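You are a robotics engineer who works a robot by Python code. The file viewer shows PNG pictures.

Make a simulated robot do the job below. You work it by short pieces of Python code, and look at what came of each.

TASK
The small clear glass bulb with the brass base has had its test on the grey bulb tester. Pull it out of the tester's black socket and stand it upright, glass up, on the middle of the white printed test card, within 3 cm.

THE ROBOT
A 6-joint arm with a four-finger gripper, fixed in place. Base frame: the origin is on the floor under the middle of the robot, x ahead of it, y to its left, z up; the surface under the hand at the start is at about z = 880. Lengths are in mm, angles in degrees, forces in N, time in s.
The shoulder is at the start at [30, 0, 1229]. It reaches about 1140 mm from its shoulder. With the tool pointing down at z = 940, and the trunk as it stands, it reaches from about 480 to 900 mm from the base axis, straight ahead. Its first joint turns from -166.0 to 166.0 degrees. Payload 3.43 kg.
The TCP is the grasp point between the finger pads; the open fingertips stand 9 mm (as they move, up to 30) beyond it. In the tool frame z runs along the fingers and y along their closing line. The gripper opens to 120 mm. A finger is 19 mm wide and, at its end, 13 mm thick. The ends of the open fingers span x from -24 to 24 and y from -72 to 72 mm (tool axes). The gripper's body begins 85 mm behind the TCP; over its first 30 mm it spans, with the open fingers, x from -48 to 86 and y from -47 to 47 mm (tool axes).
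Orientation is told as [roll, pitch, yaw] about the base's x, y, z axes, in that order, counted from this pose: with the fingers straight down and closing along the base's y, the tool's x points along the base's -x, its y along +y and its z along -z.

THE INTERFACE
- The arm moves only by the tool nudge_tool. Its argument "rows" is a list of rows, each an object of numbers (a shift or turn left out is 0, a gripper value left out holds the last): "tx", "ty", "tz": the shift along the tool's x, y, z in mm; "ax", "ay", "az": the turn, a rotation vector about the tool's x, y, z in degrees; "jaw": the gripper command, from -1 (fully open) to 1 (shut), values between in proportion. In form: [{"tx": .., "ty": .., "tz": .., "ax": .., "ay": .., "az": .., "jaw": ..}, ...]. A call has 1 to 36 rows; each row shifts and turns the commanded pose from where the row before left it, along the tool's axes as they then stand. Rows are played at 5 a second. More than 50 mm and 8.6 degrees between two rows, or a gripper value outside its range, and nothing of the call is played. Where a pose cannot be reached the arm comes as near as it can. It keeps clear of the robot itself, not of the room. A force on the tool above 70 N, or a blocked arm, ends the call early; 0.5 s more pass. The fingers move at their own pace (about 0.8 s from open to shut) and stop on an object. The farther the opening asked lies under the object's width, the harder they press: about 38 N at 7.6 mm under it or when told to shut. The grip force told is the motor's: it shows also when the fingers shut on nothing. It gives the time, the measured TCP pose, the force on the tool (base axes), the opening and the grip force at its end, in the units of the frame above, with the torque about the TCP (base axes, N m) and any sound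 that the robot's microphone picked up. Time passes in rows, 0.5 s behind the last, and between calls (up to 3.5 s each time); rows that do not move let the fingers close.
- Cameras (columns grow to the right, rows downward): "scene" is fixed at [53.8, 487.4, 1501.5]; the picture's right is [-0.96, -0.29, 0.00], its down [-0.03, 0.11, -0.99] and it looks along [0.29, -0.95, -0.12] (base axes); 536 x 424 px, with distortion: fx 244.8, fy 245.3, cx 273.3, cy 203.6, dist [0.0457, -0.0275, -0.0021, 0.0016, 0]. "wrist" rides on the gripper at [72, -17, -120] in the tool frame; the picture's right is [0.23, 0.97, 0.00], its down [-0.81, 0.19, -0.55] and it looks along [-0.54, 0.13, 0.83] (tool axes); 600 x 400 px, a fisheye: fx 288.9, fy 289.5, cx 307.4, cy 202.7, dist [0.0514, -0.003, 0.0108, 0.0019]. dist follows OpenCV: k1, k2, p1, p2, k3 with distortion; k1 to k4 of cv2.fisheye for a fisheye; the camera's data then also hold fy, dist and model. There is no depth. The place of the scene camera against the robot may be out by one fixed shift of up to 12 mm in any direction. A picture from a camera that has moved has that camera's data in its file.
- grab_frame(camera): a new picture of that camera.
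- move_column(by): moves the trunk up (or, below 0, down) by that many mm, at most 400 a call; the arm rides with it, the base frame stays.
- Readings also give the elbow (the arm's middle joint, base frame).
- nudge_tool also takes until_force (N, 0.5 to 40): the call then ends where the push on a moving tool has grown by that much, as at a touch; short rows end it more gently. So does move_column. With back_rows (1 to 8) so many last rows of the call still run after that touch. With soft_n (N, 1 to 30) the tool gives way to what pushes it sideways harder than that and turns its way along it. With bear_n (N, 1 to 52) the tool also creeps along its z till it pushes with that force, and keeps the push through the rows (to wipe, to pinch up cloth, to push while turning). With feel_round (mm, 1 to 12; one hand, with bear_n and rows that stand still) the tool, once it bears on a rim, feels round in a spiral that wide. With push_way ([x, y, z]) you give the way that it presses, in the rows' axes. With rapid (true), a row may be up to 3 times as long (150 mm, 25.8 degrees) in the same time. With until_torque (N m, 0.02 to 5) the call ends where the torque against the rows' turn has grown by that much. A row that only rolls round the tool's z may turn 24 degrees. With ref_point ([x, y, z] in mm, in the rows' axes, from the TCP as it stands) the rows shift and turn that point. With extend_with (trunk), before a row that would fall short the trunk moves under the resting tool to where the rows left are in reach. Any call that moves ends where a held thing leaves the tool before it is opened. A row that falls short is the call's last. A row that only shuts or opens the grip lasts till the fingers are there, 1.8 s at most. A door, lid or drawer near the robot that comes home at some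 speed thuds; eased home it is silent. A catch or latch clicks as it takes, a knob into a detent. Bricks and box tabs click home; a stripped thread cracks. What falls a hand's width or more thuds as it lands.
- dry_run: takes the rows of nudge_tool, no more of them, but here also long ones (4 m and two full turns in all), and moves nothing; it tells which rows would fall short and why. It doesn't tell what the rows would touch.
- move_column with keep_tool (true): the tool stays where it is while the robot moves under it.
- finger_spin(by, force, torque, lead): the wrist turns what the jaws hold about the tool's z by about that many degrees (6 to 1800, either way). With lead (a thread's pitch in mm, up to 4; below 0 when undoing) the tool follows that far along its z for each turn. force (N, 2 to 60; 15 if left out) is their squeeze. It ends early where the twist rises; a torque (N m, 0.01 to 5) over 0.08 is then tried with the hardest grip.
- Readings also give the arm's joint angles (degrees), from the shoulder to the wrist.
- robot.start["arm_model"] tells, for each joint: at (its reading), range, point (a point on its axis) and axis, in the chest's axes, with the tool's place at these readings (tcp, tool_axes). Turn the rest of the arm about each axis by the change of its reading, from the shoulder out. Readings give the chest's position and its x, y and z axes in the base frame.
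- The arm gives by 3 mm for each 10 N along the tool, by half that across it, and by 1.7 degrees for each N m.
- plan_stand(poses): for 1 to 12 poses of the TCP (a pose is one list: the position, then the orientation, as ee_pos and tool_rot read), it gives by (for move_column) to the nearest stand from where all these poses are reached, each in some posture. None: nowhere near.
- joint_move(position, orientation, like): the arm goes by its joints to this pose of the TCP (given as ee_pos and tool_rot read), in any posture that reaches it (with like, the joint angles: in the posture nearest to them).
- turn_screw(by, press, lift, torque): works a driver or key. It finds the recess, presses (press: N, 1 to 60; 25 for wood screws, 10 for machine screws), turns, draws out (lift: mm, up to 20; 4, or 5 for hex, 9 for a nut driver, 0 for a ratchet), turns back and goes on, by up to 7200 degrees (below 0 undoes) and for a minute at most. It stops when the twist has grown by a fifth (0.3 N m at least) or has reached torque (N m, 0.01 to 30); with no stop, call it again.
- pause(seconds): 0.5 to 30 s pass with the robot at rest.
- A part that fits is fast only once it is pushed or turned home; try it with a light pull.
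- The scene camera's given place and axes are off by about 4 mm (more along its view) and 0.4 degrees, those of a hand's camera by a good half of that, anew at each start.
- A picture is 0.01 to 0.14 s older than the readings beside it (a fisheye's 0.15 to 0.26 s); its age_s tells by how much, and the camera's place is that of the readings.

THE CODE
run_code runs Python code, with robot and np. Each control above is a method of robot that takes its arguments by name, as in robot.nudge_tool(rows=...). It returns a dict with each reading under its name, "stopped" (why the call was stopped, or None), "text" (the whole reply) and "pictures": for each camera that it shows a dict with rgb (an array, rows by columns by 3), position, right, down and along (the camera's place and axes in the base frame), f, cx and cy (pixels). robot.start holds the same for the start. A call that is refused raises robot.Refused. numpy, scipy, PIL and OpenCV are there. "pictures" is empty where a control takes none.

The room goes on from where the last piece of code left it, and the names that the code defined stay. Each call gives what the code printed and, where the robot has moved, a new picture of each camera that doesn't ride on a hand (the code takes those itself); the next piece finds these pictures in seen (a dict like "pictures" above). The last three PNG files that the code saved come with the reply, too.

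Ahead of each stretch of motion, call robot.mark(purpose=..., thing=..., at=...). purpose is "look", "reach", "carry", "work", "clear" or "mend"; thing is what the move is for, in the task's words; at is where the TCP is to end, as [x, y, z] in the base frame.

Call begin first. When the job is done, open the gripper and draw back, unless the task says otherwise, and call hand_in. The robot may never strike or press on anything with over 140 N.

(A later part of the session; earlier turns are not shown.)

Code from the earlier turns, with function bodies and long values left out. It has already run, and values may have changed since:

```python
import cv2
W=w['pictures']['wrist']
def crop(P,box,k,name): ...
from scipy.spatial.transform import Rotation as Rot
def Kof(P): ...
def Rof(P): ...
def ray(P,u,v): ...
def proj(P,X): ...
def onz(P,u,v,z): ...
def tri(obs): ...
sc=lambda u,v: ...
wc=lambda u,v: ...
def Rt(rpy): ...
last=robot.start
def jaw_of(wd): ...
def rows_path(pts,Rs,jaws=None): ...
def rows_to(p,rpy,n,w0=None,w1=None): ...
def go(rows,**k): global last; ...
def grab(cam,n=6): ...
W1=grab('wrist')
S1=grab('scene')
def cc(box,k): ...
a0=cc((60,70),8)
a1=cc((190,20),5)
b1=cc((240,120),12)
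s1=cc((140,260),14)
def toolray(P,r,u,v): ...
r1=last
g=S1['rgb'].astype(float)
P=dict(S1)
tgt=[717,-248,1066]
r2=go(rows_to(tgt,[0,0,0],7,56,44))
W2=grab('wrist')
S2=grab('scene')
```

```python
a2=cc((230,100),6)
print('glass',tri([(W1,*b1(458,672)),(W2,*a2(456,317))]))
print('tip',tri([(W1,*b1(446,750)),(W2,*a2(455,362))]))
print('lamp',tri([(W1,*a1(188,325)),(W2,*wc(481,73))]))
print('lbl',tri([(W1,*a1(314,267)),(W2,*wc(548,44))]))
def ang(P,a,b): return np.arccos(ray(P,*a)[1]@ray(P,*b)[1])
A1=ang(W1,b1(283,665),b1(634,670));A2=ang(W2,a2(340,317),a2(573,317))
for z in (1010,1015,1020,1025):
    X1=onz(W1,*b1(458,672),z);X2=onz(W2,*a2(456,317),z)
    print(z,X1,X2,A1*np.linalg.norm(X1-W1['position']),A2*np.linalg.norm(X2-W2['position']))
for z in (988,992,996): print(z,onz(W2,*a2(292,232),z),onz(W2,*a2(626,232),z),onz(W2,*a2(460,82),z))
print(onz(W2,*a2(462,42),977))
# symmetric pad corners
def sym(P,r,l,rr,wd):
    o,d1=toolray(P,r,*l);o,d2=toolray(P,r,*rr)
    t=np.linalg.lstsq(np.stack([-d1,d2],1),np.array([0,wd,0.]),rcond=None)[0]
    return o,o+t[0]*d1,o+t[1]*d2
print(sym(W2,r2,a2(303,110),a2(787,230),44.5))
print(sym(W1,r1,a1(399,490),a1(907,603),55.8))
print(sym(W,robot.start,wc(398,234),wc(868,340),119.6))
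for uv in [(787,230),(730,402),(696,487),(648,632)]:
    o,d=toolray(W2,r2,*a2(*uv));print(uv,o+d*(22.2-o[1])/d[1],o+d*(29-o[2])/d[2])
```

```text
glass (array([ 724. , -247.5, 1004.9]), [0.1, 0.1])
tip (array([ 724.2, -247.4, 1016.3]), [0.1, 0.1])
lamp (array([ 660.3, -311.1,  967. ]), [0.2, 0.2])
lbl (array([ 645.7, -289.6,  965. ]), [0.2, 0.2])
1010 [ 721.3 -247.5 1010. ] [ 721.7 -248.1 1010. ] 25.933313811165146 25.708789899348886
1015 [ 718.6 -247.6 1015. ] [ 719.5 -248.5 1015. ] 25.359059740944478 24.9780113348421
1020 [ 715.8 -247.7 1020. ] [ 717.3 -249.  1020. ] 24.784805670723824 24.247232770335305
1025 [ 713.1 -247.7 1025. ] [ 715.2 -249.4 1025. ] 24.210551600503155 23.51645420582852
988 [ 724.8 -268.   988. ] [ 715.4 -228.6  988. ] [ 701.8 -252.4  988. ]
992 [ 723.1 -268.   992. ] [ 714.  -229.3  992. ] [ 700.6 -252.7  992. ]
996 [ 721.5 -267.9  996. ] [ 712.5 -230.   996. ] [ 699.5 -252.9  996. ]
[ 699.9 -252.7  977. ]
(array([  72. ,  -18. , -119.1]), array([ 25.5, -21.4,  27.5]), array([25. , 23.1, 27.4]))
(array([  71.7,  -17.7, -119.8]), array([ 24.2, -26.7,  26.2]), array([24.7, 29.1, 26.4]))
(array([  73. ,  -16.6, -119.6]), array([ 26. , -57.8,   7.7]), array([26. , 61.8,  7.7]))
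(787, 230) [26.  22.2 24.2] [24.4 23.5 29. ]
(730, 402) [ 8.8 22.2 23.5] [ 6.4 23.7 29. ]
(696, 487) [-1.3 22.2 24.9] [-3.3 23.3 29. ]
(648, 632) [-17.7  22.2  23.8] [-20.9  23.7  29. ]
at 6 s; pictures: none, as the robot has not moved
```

```python
from scipy.optimize import least_squares
def ortho(P,X,half,res=0.25):
    g=np.arange(-half,half+1e-6,res);yy,xx=np.meshgrid(g,g)
    pts=np.stack([X[0]+xx.ravel(),X[1]+yy.ravel(),np.full(xx.size,X[2])],1)
    q=proj(P,pts).astype(np.float32).reshape(len(g),len(g),2)
    return cv2.remap(P['rgb'],q[...,0],q[...,1],cv2.INTER_CUBIC)
feats={'good':([(153,225),(464,125),(494,17)],12),'lamp':([(154,247),(455,169),(481,73)],12),
'os1':([(92,170),(252,61),None],11),'os2':([(113,309),(253,290),(231,251)],11),
'gs1':([(507,240),(934,229),(1021,189)],11),'gs2':([(488,366),(860,390),(932,372)],10),
'gl1':([(560,283),(1024,292),(1123,262)],11),'gl2':([(609,293),(1064,308),(1160,283)],11),
'offon':([(572,342),(1006,364),(1097,343)],14),'card':([(195,153),(466,39),None],10),'bat':([(634,87),(1160,72),None],20)}
Ws=[W,W1,W2];obs={};tiles=[]
for k,(uv,h) in feats.items():
    ob=[(Ws[i],*wc(*p)) for i,p in enumerate(uv) if p];X,_=tri(ob)
    X1=onz(W1,*wc(*uv[1]),X[2]);T=ortho(W1,X1,h);o={1:proj(W1,X1)[0]};row=[]
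    for i in (0,2):
        if uv[i] is None: continue
        Xi=onz(Ws[i],*wc(*uv[i]),X[2]);I=ortho(Ws[i],Xi,h+4)
        m=cv2.matchTemplate(I,T,cv2.TM_CCOEFF_NORMED);_,mx,_,(c,r)=cv2.minMaxLoc(m)
        Xi=Xi+np.array([r*.25-4,c*.25-4,0]);o[i]=proj(Ws[i],Xi)[0]
        print(k,i,round(mx,2),o[i]-np.array(wc(*uv[i])))
        if mx<0.75: o[i]=np.array(wc(*uv[i]))
    obs[k]=o
obs['glass']={1:np.array(b1(458,672)),2:np.array(a2(456,317))}
obs['tip']={1:np.array(b1(446,750)),2:np.array(a2(455,362))}
for n,(a,b) in enumerate([((626,563),(217,77)),((763,469),(116,29)),((692,436),(99,104))]): obs['c%d'%n]={0:np.array(wc(*b)),3:np.array(sc(*a))}
obs['card'][3]=np.array(sc(556,521));obs['lamp'][3]=np.array(s1(664,645))
cams=[W,W1,W2,S1];names=list(obs)
def adj(P,dp,dr):
    Q=dict(P);R=Rot.from_rotvec(np.radians(dr)).as_matrix()@Rof(P);Q['position']=P['position']+dp;Q['right'],Q['down'],Q['along']=R.T;return Q
def unpack(x):
    c=x[:30].reshape(5,6);C=[adj(cams[i],c[i,:3]+(c[4,:3] if i<3 else 0),c[i,3:]+(c[4,3:] if i<3 else 0)) for i in range(4)]
    return c,C,x[30:].reshape(-1,3)
sig=np.array([[.8]*3+[.25]*3]*3+[[7]*3+[.4]*3]+[[1.5]*3+[.2]*3])
def res(x):
    c,C,X=unpack(x);r=[(c/sig).ravel()]
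    for k,p in zip(names,X):
        for i,uv in obs[k].items(): r.append((proj(C[i],p)[0]-uv)/.4)
    return np.concatenate(r)
x0=np.concatenate([np.zeros(30)]+[tri([(cams[i],*uv) for i,uv in obs[k].items()])[0] for k in names])
sol=least_squares(res,x0,loss='soft_l1');c,C,X=unpack(sol.x)
np.set_printoptions(precision=2);print(c,sol.cost)
for k,p in zip(names,X): print(k,p)
```

```text
good 0 0.78 [ 0.1 -0.1]
good 2 0.72 [-0.2 -0.8]
lamp 0 0.75 [-0.2  0.6]
lamp 2 0.44 [-0.4 -0. ]
os1 0 0.95 [0.  0.1]
os2 0 0.9 [-0.1 -0. ]
os2 2 0.96 [1.3 1.1]
gs1 0 0.82 [0.5 0.4]
gs1 2 0.95 [-0.2  0.6]
gs2 0 0.87 [0.1 1. ]
gs2 2 0.95 [-0.3  0.8]
gl1 0 0.61 [0.2 0.4]
gl1 2 0.93 [-0.4  0.3]
gl2 0 0.63 [0.3 0.1]
gl2 2 0.94 [ 0.  -0.2]
offon 0 0.91 [-0.8  0.1]
offon 2 0.97 [-0.2  0.8]
card 0 0.99 [-0.2  0.1]
bat 0 0.99 [-1.3 -0.9]
[[-0.01  0.03  0.07  0.01 -0.03  0.  ]
 [ 0.83 -0.26 -1.99 -0.03 -0.13 -0.02]
 [-0.71  0.2   1.15 -0.02  0.09  0.01]
 [-2.6   1.77  1.23  0.01  0.15 -0.04]
 [ 0.11 -0.08 -0.06 -0.03 -0.04 -0.01]] 9.247471682799226
good [ 638.99 -308.19  976.44]
lamp [ 658.73 -308.88  978.26]
os1 [ 629.74 -475.89  878.23]
os2 [ 790.17 -476.19  878.92]
gs1 [638.94 -20.28 881.71]
gs2 [769.27 -20.61 883.46]
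gl1 [648.64  32.27 931.52]
gl2 [647.92  72.26 932.12]
offon [699.92  50.82 929.95]
card [ 603.15 -336.9   878.55]
bat [487.21  50.77 942.12]
glass [ 719.61 -248.32 1014.14]
tip [ 719.99 -248.2  1024.72]
c0 [ 529.99 -303.42  887.09]
c1 [ 489.42 -420.96  888.39]
c2 [ 560.11 -448.96  886.22]
at 6 s; pictures: none, as the robot has not moved
```

```python
tgt=[721.3,-249.1,1030]
robot.mark(purpose='reach',thing='small clear glass bulb',at=tgt)
r3=go(rows_to(tgt,[0,0,-0.1],7,44,36))
W3=grab('wrist')
crop(W3,(230,100,400,270),6,'w2.png')
```

```text
t: 7.6
ee_pos: [721.0, -250.1, 1030.2]
tool_rot: [-0.3, 0.2, -0.1]
force: [0.7, -0.4, -0.5]
wrist_torque: [0.03, -0.04, 0.03]
gripper_width: 37.2
grasp_force: 0.1
joint angles: [19.9, 49.8, 0.0, 125.3, -0.3, 89.8, -19.8]
elbow: [328.9, -110.4, 1497.8]
joints allow a turn about the tool's z of: [190.0, -150.0]
trunk travel left (down, up): [-216.0, 324.0]
chest position: [5.2, -0.5, 1228.3]
chest axes: [[1.0, 0.0, -0.0038], [0.0, 1.0, 0.0006], [0.0038, -0.0006, 1.0]]
at 8 s; pictures: scene, w2.png
```

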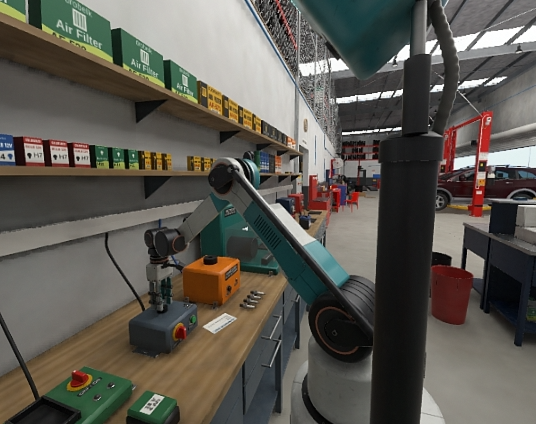

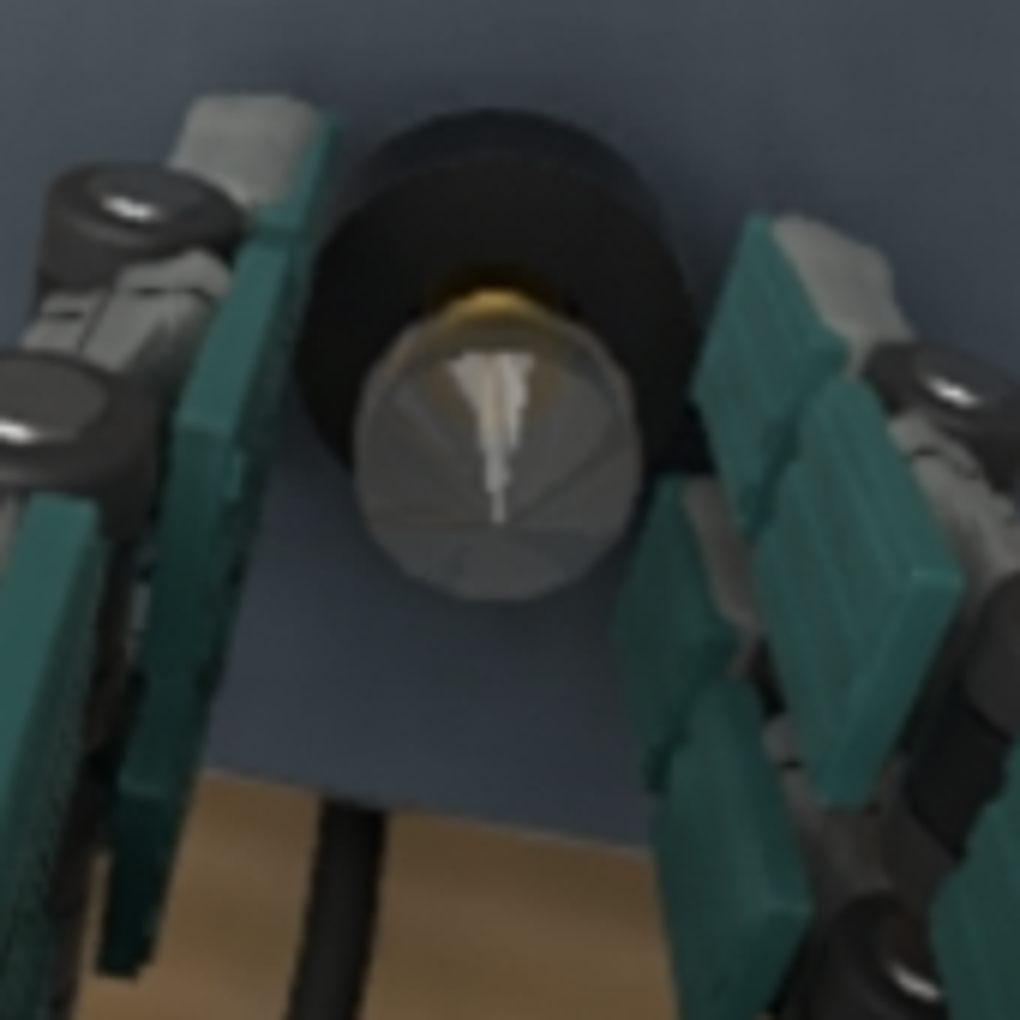

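```python
A3=ang(W3,a2(354,458),a2(642,458))
print(tri([(W2,*a2(456,317)),(W3,*a2(498,458))]))
for D in (24.5,25,25.5,26,26.5):
    o,d=toolray(W3,r3,*a2(498,458));o3,d3=ray(W3,*a2(498,458));o2,d2=ray(W2,*a2(456,317));o1,d1=ray(W1,*b1(458,672))
    print(D,o+d*D/A3,o3+d3*D/A3,o2+d2*D/A2,o1+d1*D/A1)
print(sym(W3,r3,a2(341,117),a2(752,216),37.2))
for uv in [(752,216),(694,392),(661,478),(613,622)]:
    o,d=toolray(W3,r3,*a2(*uv));print(uv,o+d*(28-o[2])/d[2])
```

```text
(array([ 730.99, -246.03,  988.57]), [0.1, 0.1])
24.5 [ 5.43  0.08 11.62] [ 715.53 -250.07 1018.6 ] [ 718.08 -248.81 1018.27] [ 714.48 -247.69 1022.48]
25 [ 4.06  0.46 14.28] [ 716.89 -249.71 1015.93] [ 719.58 -248.5  1014.85] [ 716.85 -247.63 1018.13]
25.5 [ 2.68  0.84 16.93] [ 718.26 -249.35 1013.27] [ 721.07 -248.18 1011.43] [ 719.22 -247.57 1013.77]
26 [ 1.3   1.22 19.59] [ 719.63 -248.98 1010.61] [ 722.56 -247.87 1008.01] [ 721.59 -247.51 1009.42]
26.5 [-0.07  1.6  22.25] [ 721.   -248.62 1007.94] [ 724.05 -247.56 1004.59] [ 723.95 -247.46 1005.07]
(array([  72.88,  -18.55, -118.55]), array([ 27.17, -18.86,  26.48]), array([26.79, 18.34, 26.36]))
(752, 216) [26.26 18.76 28.  ]
(694, 392) [ 8.09 18.72 28.  ]
(661, 478) [-1.53 18.3  28.  ]
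(613, 622) [-18.68  18.3   28.  ]
at 8 s; pictures: none, as the robot has not moved
```

```python
robot.mark(purpose='reach',thing='small clear glass bulb',at=[721.3,-249.4,1030])
r4=go([dict(ty=0.6,tx=-0.3,jaw=jaw_of(29)),dict(jaw=jaw_of(24)),dict(jaw=jaw_of(19.5)),{},{},{}])
W4=grab('wrist')
crop(W4,(230,100,400,270),6,'w2.png')
```

```text
t: 9.6
ee_pos: [721.8, -249.9, 1030.0]
tool_rot: [-0.2, 0.1, 0.1]
force: [0.1, -1.3, 1.6]
mean force: [0.18, 0.2, 0.74]
wrist_torque: [-0.02, 0.01, 0.0]
gripper_width: 24.0
grasp_force: 15.5
joint angles: [19.9, 49.8, 0.0, 125.3, -0.1, 89.9, -20.0]
elbow: [328.9, -110.4, 1497.8]
joints allow a turn about the tool's z of: [190.0, -150.0]
trunk travel left (down, up): [-216.0, 324.0]
chest position: [5.0, -0.5, 1228.4]
chest axes: [[1.0, 0.0, -0.0037], [0.0, 1.0, 0.0006], [0.0037, -0.0006, 1.0]]
at 10 s; pictures: scene, w2.png
```

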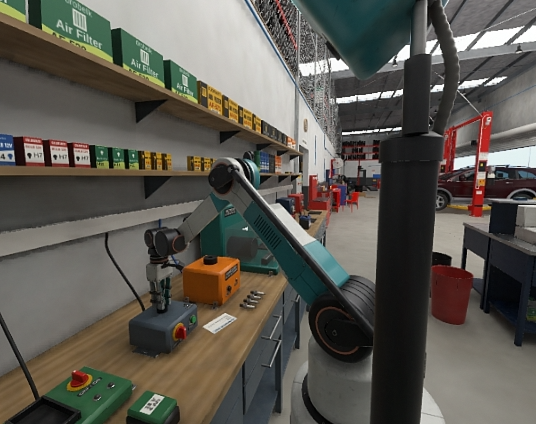

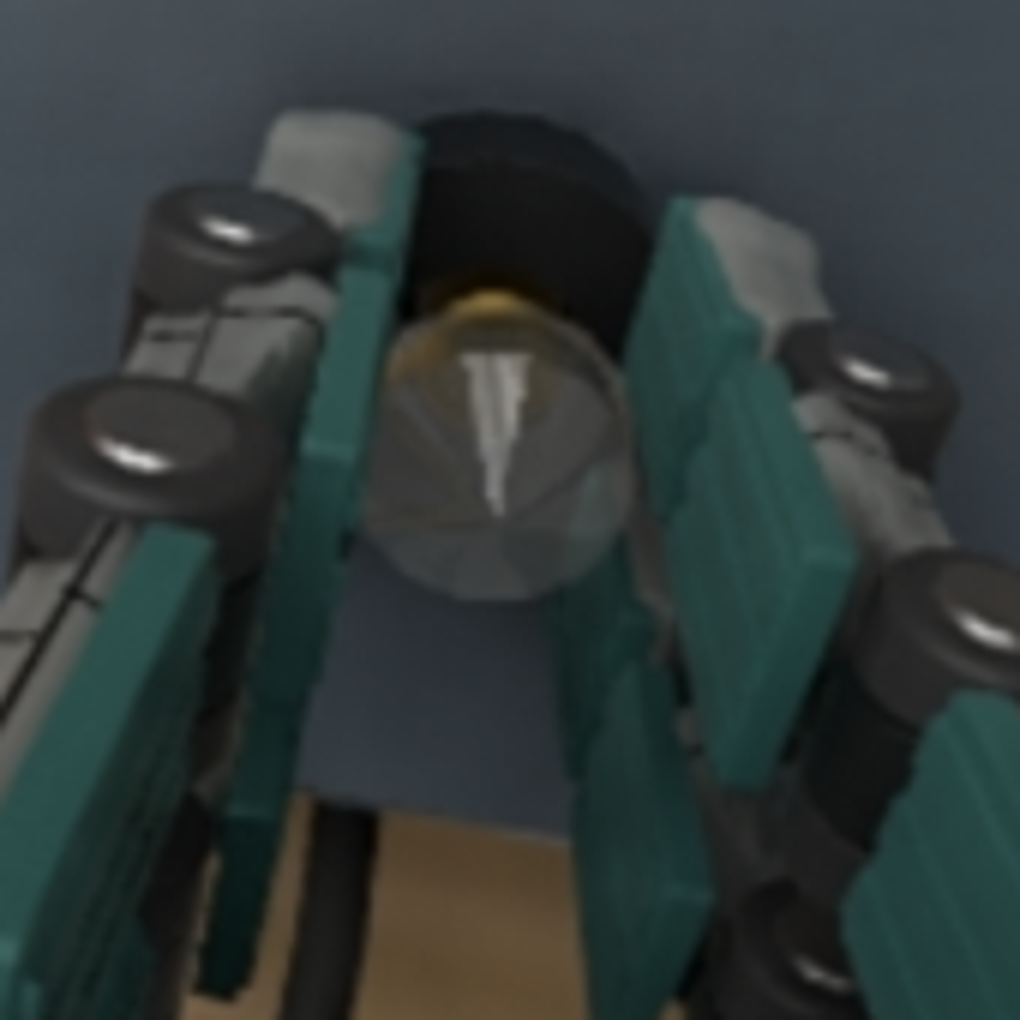

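```python
robot.mark(purpose='work',thing='small clear glass bulb',at=[721.8,-249.9,1065])
r5=go([dict(tz=-d) for d in (1,2,2,3,3,4,5,5,5,5)],until_force=20)
W5=grab('wrist');S5=grab('scene')
crop(W5,(230,100,400,270),6,'w2.png');crop(S5,(140,260,200,330),14,'s.png')
```

```text
t: 12.0
ee_pos: [721.4, -251.0, 1066.0]
tool_rot: [-0.2, 0.0, 0.1]
force: [-0.7, 0.0, 0.0]
wrist_torque: [-0.02, 0.01, -0.03]
gripper_width: 24.0
grasp_force: 15.0
joint angles: [19.9, 47.0, 0.0, 121.6, -0.1, 89.9, -20.0]
elbow: [318.5, -105.2, 1510.8]
joints allow a turn about the tool's z of: [190.0, -150.0]
trunk travel left (down, up): [-216.0, 324.0]
chest position: [5.0, -0.5, 1228.4]
chest axes: [[1.0, 0.0, -0.0036], [0.0, 1.0, 0.0006], [0.0036, -0.0006, 1.0]]
at 12 s; pictures: scene, w2.png, s.png
```

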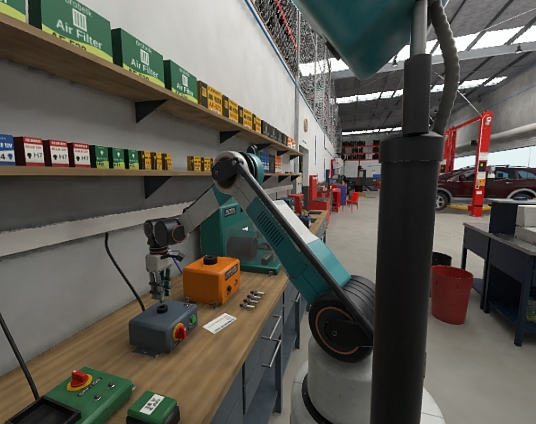

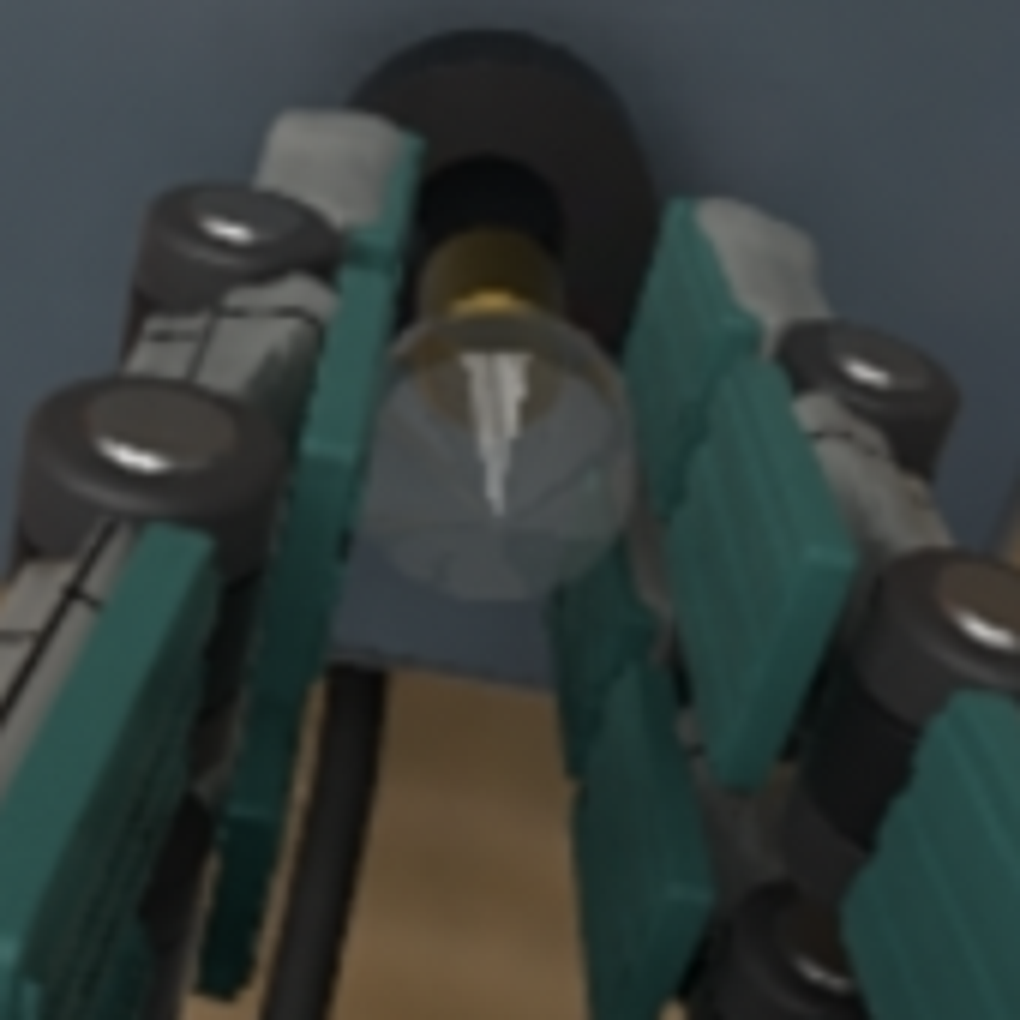

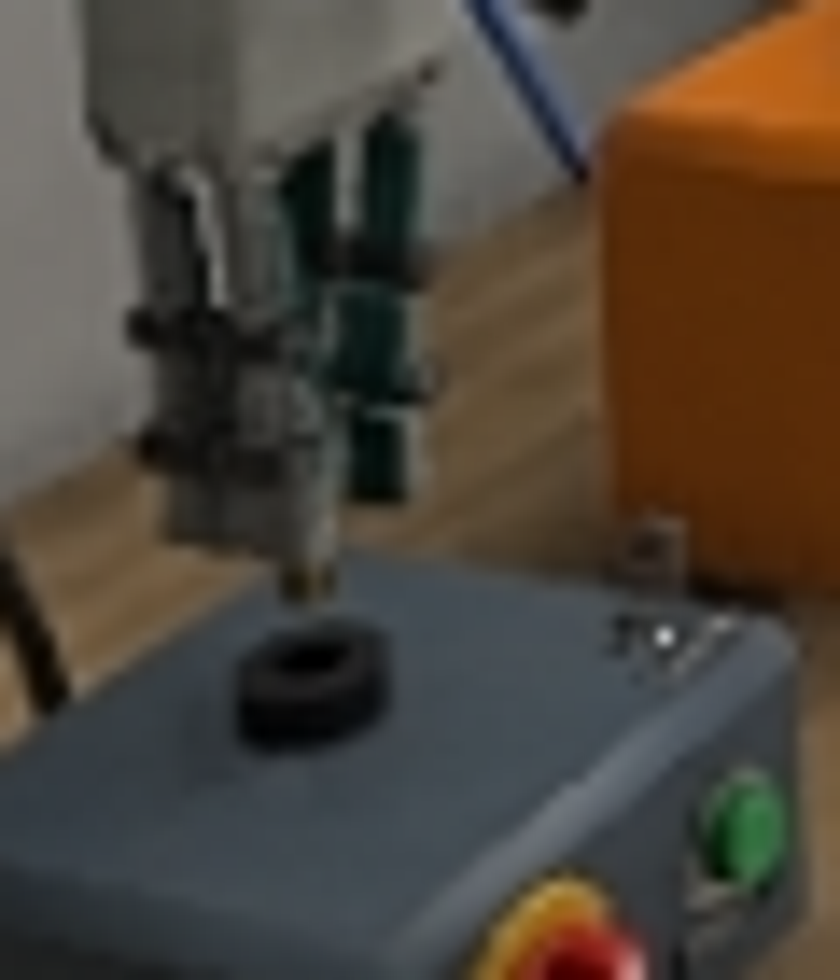

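```python
cm=np.mean([onz(W,*wc(*b),879) for b in [(195,153),(217,77),(116,29),(99,104)]],0);print(cm)
P0=np.array(last['ee_pos']);P3=np.array([cm[0]+1,cm[1],955]);P1=P0+(P3-P0)*[.45,.45,0]+[0,0,15];P2=np.array([P3[0],P3[1],1080])
t=np.linspace(0,1,17);s=t*t*(3-2*t)
pts=[(1-k)**3*P0+3*k*(1-k)**2*P1+3*k*k*(1-k)*P2+k**3*P3 for k in s]
Ra=Rt(last['tool_rot'])
rows=rows_path(pts,[Ra]*len(pts))
print(robot.dry_run(rows=rows)['text'])
robot.mark(purpose='carry',thing='small clear glass bulb',at=[float(v) for v in P3])
r6=go(rows)
W6=grab('wrist');S6=grab('scene')
crop(W6,(0,0,600,400),2,'w.png');crop(W6,(230,100,400,270),6,'w2.png');crop(S6,(190,275,250,345),14,'s.png')
```

```text
[ 545.44 -382.31  879.  ]
every row is in reach
t: 15.5
ee_pos: [546.4, -381.2, 953.3]
tool_rot: [-0.1, 0.0, 0.1]
force: [0.4, -0.2, 0.1]
wrist_torque: [0.03, -0.01, 0.01]
gripper_width: 24.0
grasp_force: 14.3
joint angles: [36.5, 48.1, 0.0, 143.4, -0.1, 89.9, -36.6]
elbow: [278.2, -182.6, 1505.7]
joints allow a turn about the tool's z of: [200.0, -130.0]
trunk travel left (down, up): [-216.0, 324.0]
chest position: [4.2, -2.1, 1229.0]
chest axes: [[1.0, 0.0, -0.0031], [0.0, 1.0, 0.0014], [0.0031, -0.0014, 1.0]]
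at 16 s; pictures: scene, w.png, w2.png, s.png
```

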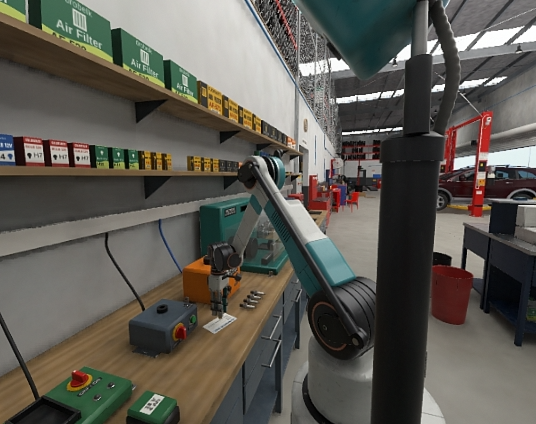

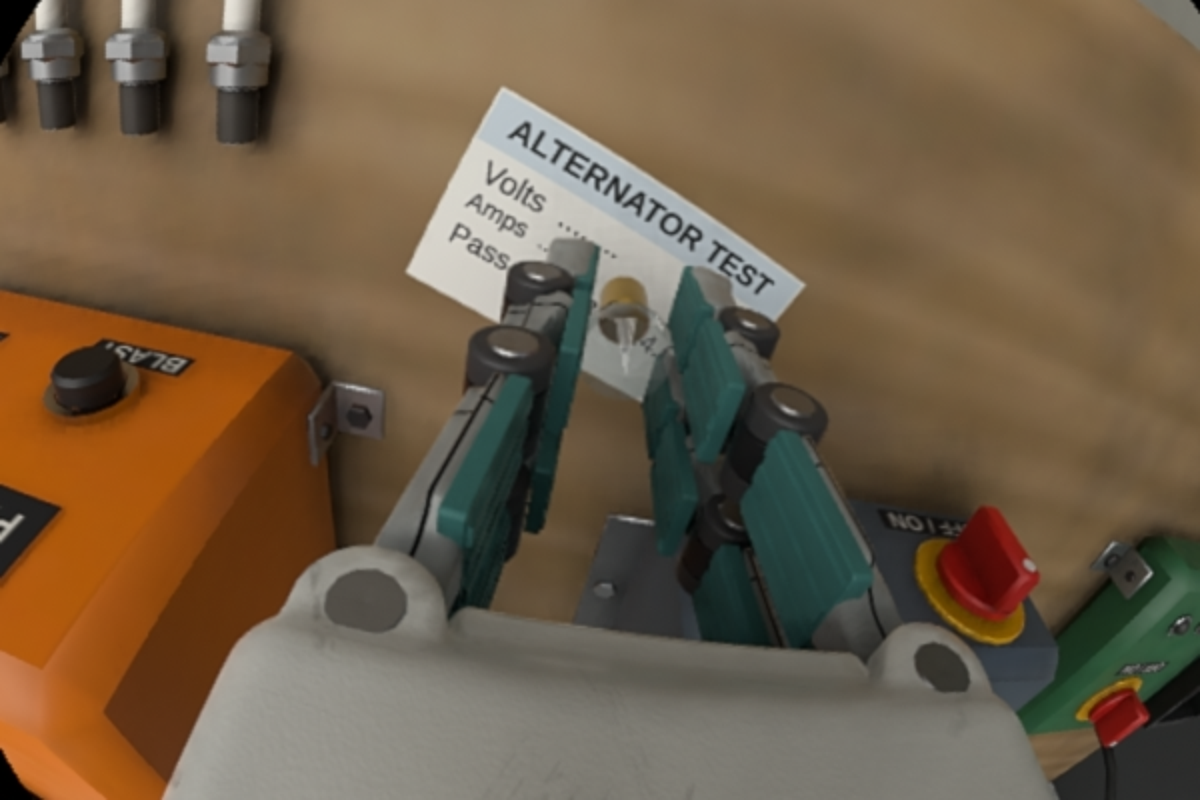

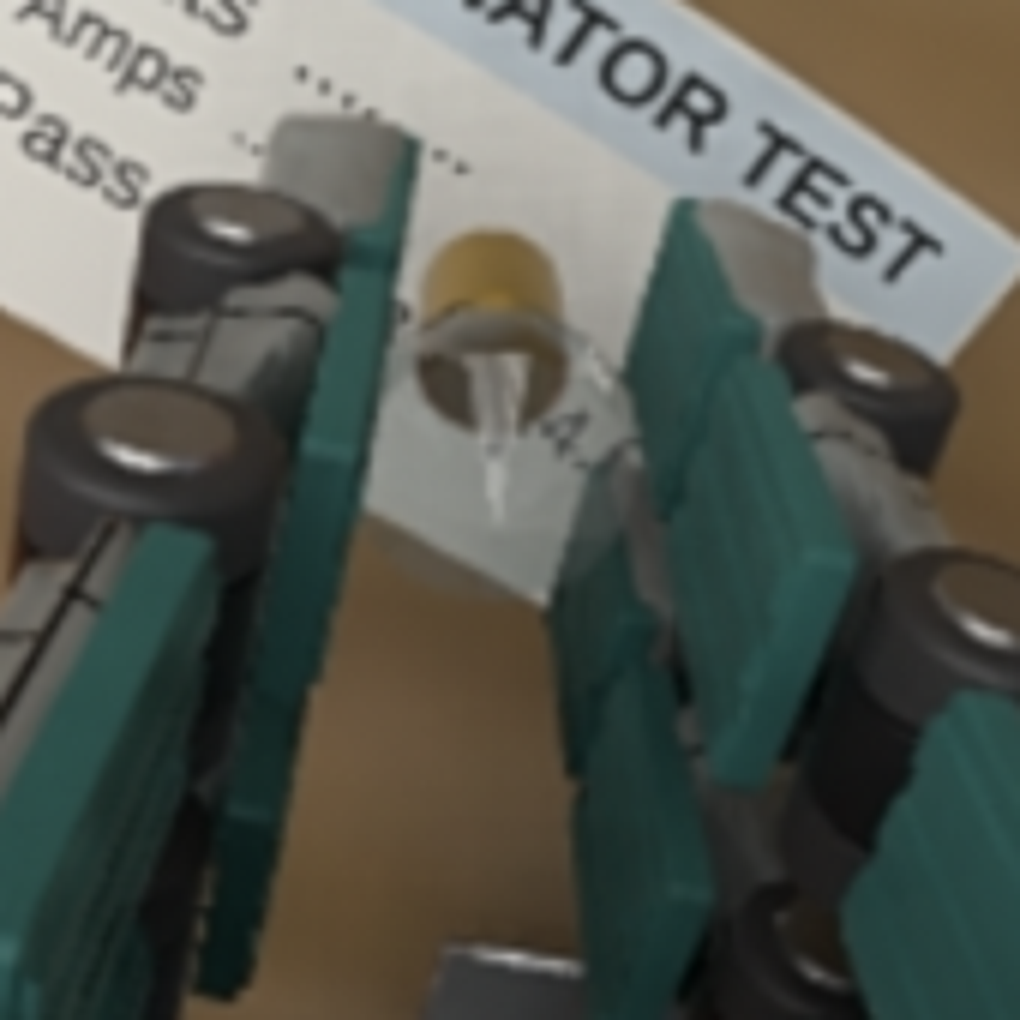

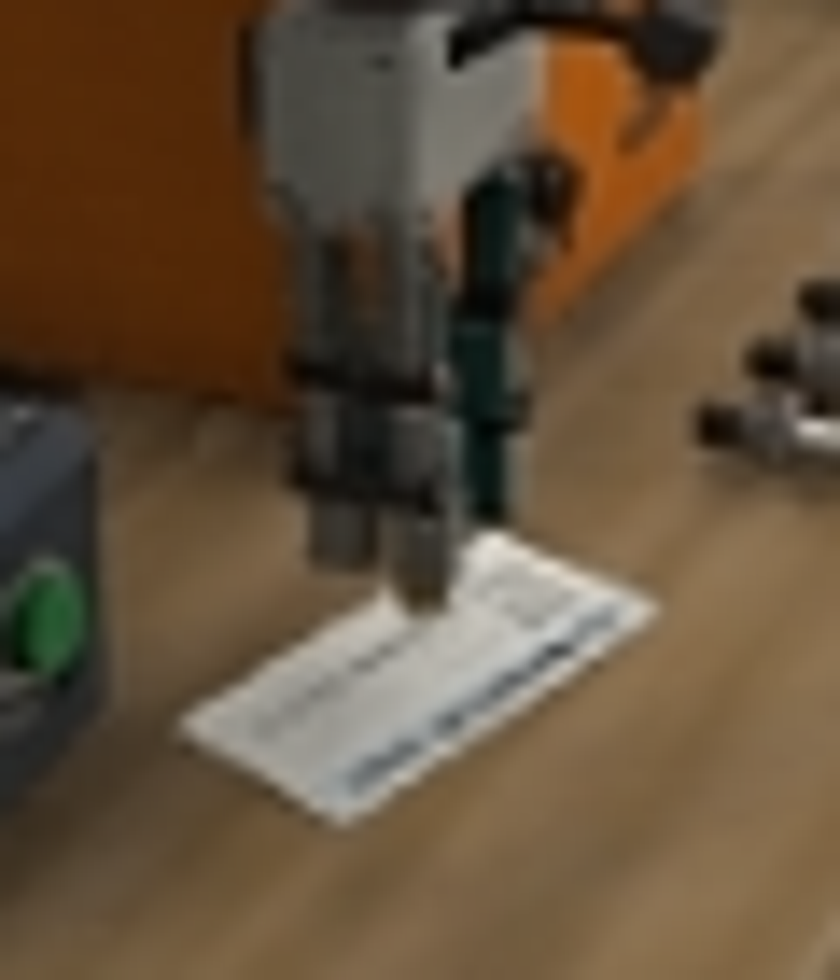

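```python
c6=[(641,402),(805,285),(503,87),(405,271)];c0=[(195,153),(217,77),(116,29),(99,104)]
for a,b in zip(c0,c6): print(tri([(W,*wc(*a)),(W6,*wc(*b))]),onz(W6,*wc(*b),880))
print(np.mean([onz(W6,*wc(*b),880) for b in c6],0))
o,d=ray(W6,*a2(497,458));G=o+d*25.5/A3;print('glass',G)
o,d=ray(W6,*a2(490,230));print('base near bottom edge',o+d*(G[0]-7.4-o[0])/d[0])
```

```text
(array([ 609.2 , -353.74,  854.99]), [1.0, 1.0]) [ 594.83 -359.01  880.  ]
(array([ 531.57, -311.6 ,  875.94]), [1.1, 1.1]) [ 531.49 -313.43  880.  ]
(array([ 489.73, -431.54,  876.99]), [0.6, 0.6]) [ 490.06 -431.06  880.  ]
(array([ 560.85, -457.27,  877.68]), [0.1, 0.1]) [ 559.77 -456.54  880.  ]
[ 544.04 -390.01  880.  ]
glass [ 545.   -378.66  937.3 ]
base near bottom edge [ 537.6  -380.71  900.84]
at 16 s; pictures: none, as the robot has not moved
```

```python
robot.mark(purpose='carry',thing='small clear glass bulb',at=[546.5,-386,932])
rows=[dict(tz=3,ty=-1.5),dict(tz=4,ty=-2),dict(tz=4,ty=-1.5),dict(tz=2.5),dict(tz=1.5)]+[dict(tz=0.7)]*20
r7=go(rows,until_force=2.5)
W7=grab('wrist');S7=grab('scene')
crop(W7,(230,100,400,270),6,'w2.png');crop(S7,(190,275,250,345),14,'s.png')
```

```text
t: 20.0
ee_pos: [546.8, -384.4, 930.4]
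tool_rot: [-0.1, 0.0, 0.1]
force: [-0.5, -1.1, 0.8]
wrist_torque: [-0.01, -0.01, -0.03]
gripper_width: 24.0
grasp_force: 15.0
joint angles: [36.8, 50.7, 0.0, 145.4, -0.1, 89.9, -36.9]
elbow: [287.0, -194.9, 1494.3]
joints allow a turn about the tool's z of: [210.0, -130.0]
trunk travel left (down, up): [-216.0, 324.0]
chest position: [4.1, -2.0, 1229.0]
chest axes: [[1.0, 0.0, -0.003], [0.0, 1.0, 0.0014], [0.003, -0.0014, 1.0]]
stopped in row 20: the force on the tool changed by as much as was asked; the commanded pose now lies on the row's line, as far along as the tool got
at 20 s; pictures: scene, w2.png, s.png
```

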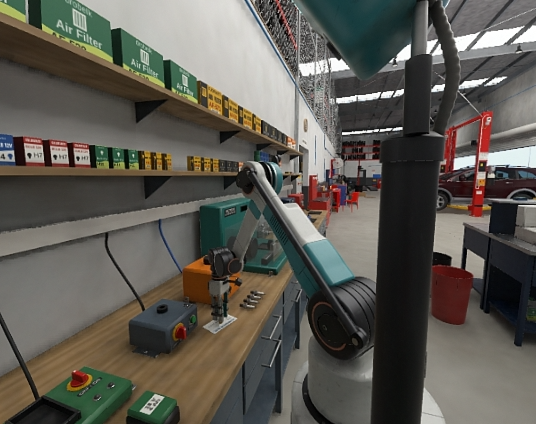

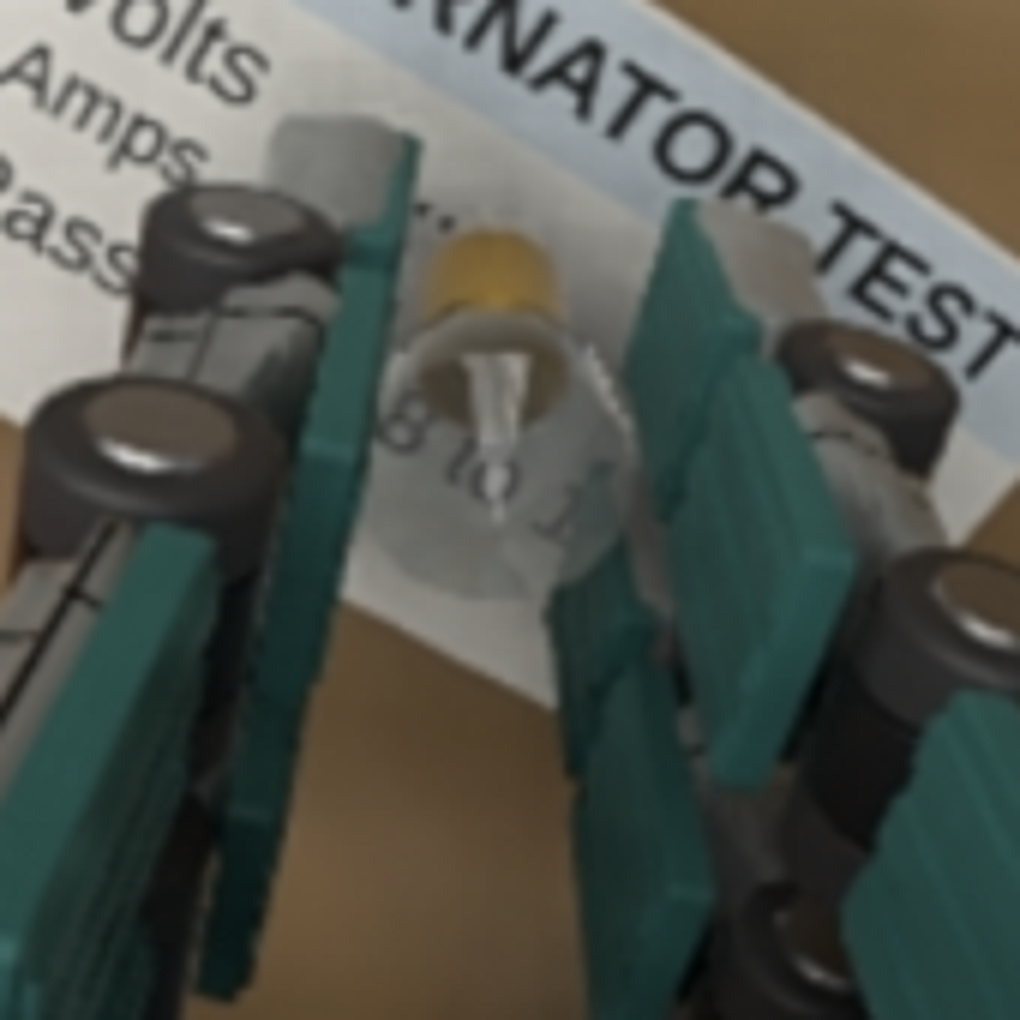

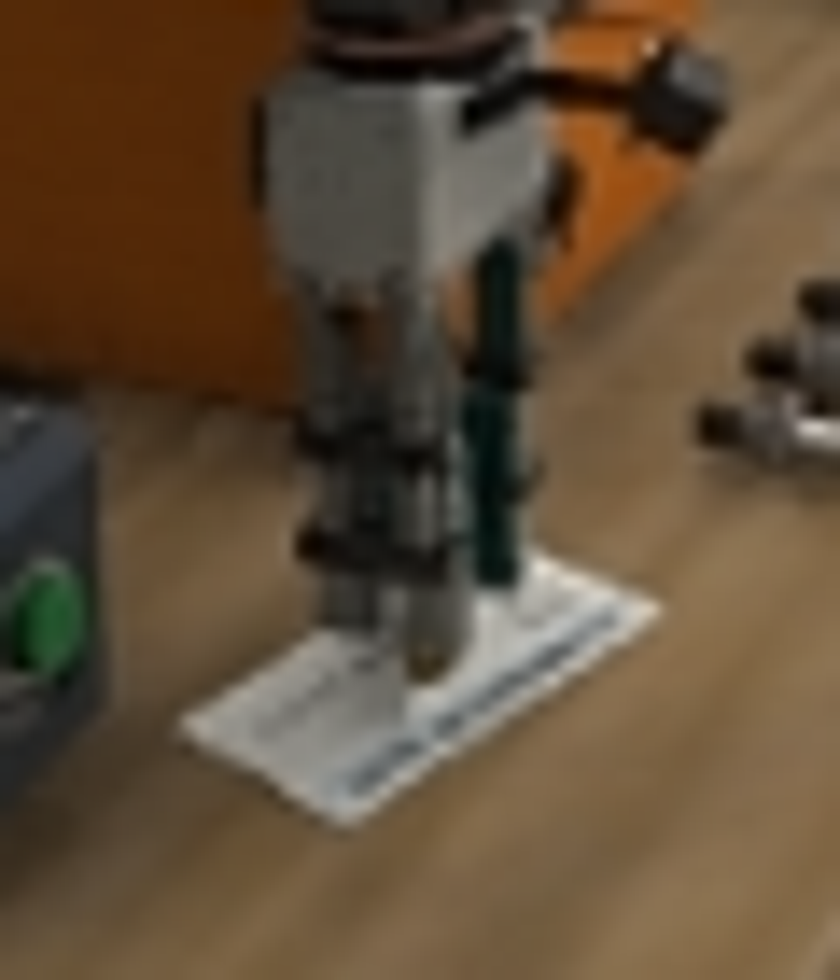

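```python
robot.mark(purpose='clear',thing='small clear glass bulb',at=[546.8,-384.4,930.4])
r8=go([dict(jaw=jaw_of(x)) for x in (23,26.5,30,35,41,48)])
W8=grab('wrist')
crop(W8,(230,100,400,270),6,'w2.png')
```

```text
t: 22.2
ee_pos: [546.2, -385.3, 930.0]
tool_rot: [-0.3, 0.2, 0.1]
force: [1.1, 0.2, 0.2]
mean force: [0.13, -0.08, -0.13]
wrist_torque: [0.02, 0.02, 0.03]
gripper_width: 47.7
grasp_force: 0.1
joint angles: [36.7, 50.8, 0.0, 145.3, -0.3, 89.9, -36.8]
elbow: [288.0, -193.2, 1493.2]
joints allow a turn about the tool's z of: [210.0, -130.0]
trunk travel left (down, up): [-216.0, 324.0]
chest position: [4.1, -2.0, 1229.0]
chest axes: [[1.0, 0.0, -0.003], [0.0, 1.0, 0.0014], [0.003, -0.0014, 1.0]]
at 22 s; pictures: scene, w2.png
```

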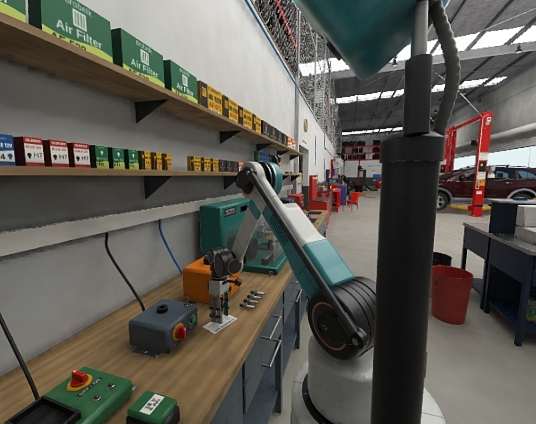

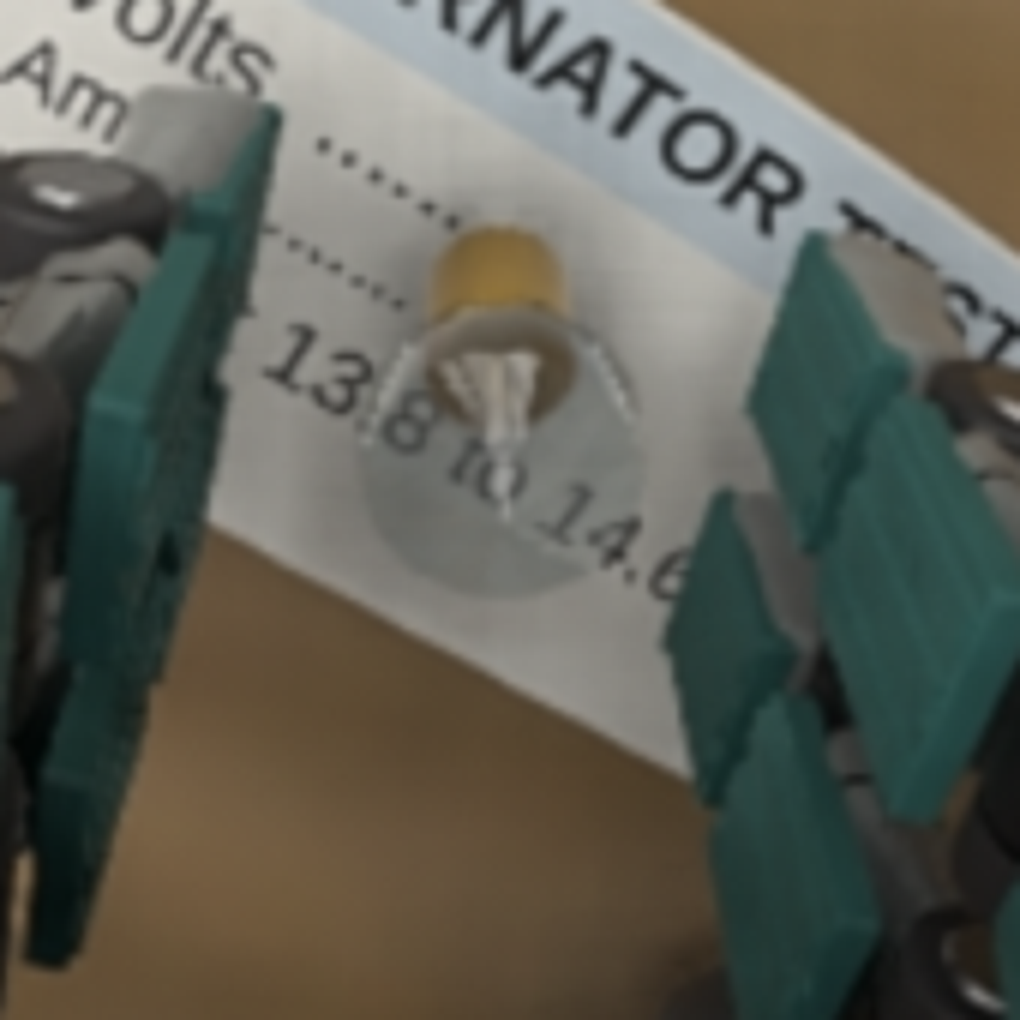

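```python
tgt=[546.2,-385.3,1100]
robot.mark(purpose='clear',thing='small clear glass bulb',at=tgt)
r9=go(rows_to(tgt,last['tool_rot'],10,48,120))
W9=grab('wrist');S9=grab('scene')
crop(W9,(0,0,600,400),2,'w.png');crop(W9,(230,30,380,150),7,'w2.png');crop(S9,(110,240,290,370),6,'s.png')
print(proj(W9,[[545.6,-385,878],[545.6,-385,914]]))
```

```text
t: 24.6
ee_pos: [547.4, -386.7, 1099.8]
tool_rot: [0.1, 0.4, 0.1]
force: [-0.1, 0.6, 1.0]
wrist_torque: [0.03, 0.02, 0.02]
gripper_width: 120.0
grasp_force: 0.1
joint angles: [36.8, 34.3, 0.0, 126.3, -0.1, 90.2, -36.9]
elbow: [217.4, -139.9, 1573.1]
joints allow a turn about the tool's z of: [210.0, -130.0]
trunk travel left (down, up): [-216.0, 324.0]
chest position: [3.9, -1.9, 1229.0]
chest axes: [[1.0, 0.0, -0.0029], [0.0, 1.0, 0.0013], [0.0029, -0.0013, 1.0]]
[[309.52  94.48]
 [309.81 101.46]]
at 25 s; pictures: scene, w.png, w2.png, s.png
```

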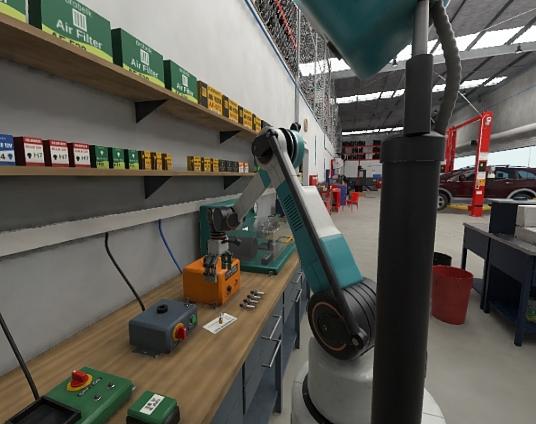

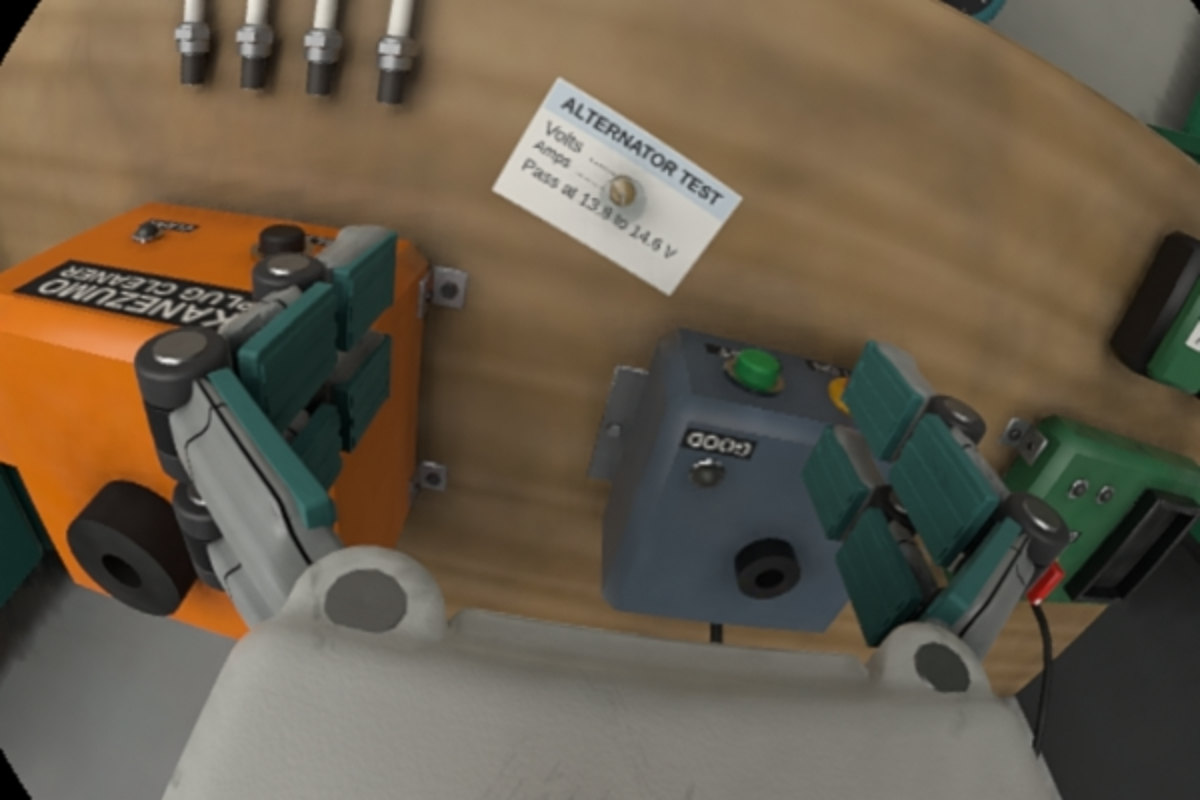

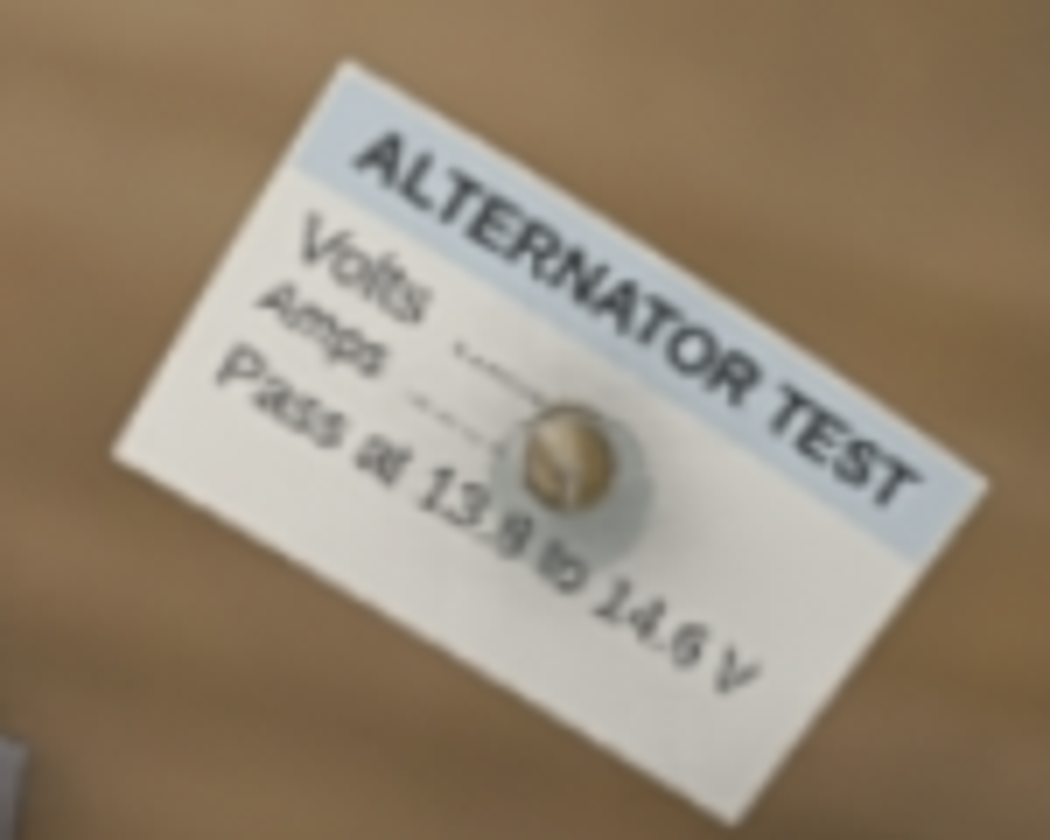

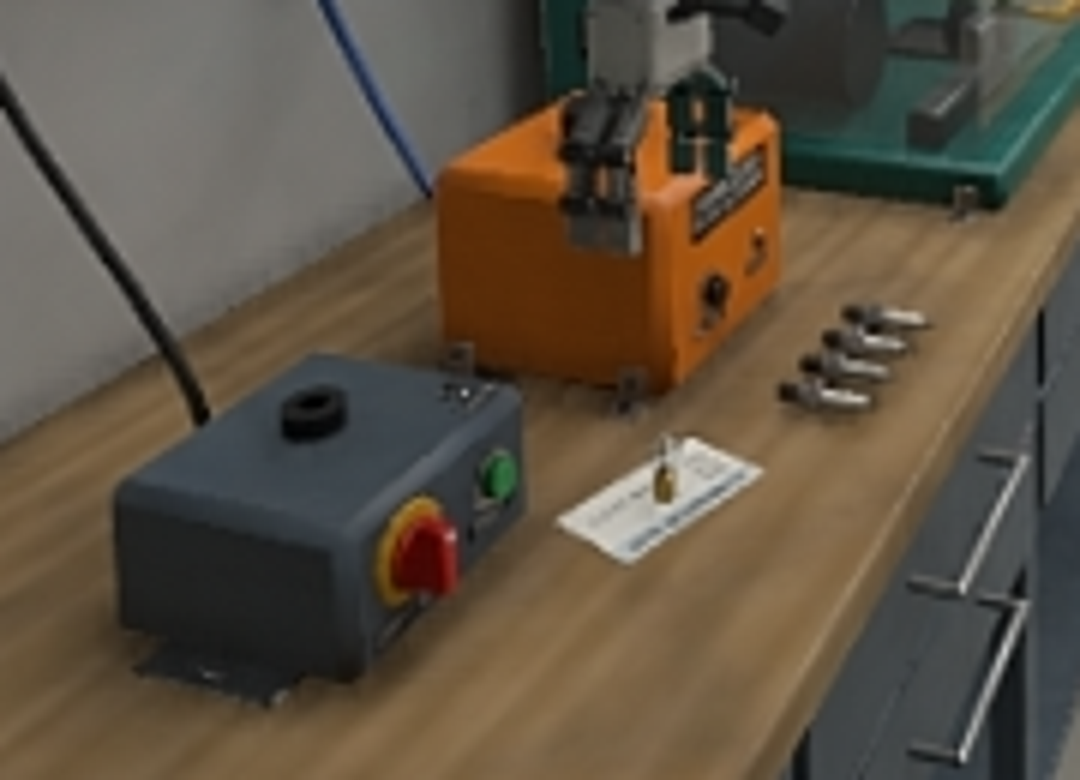

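Request:
hand_in()

```text
Handed in.
```

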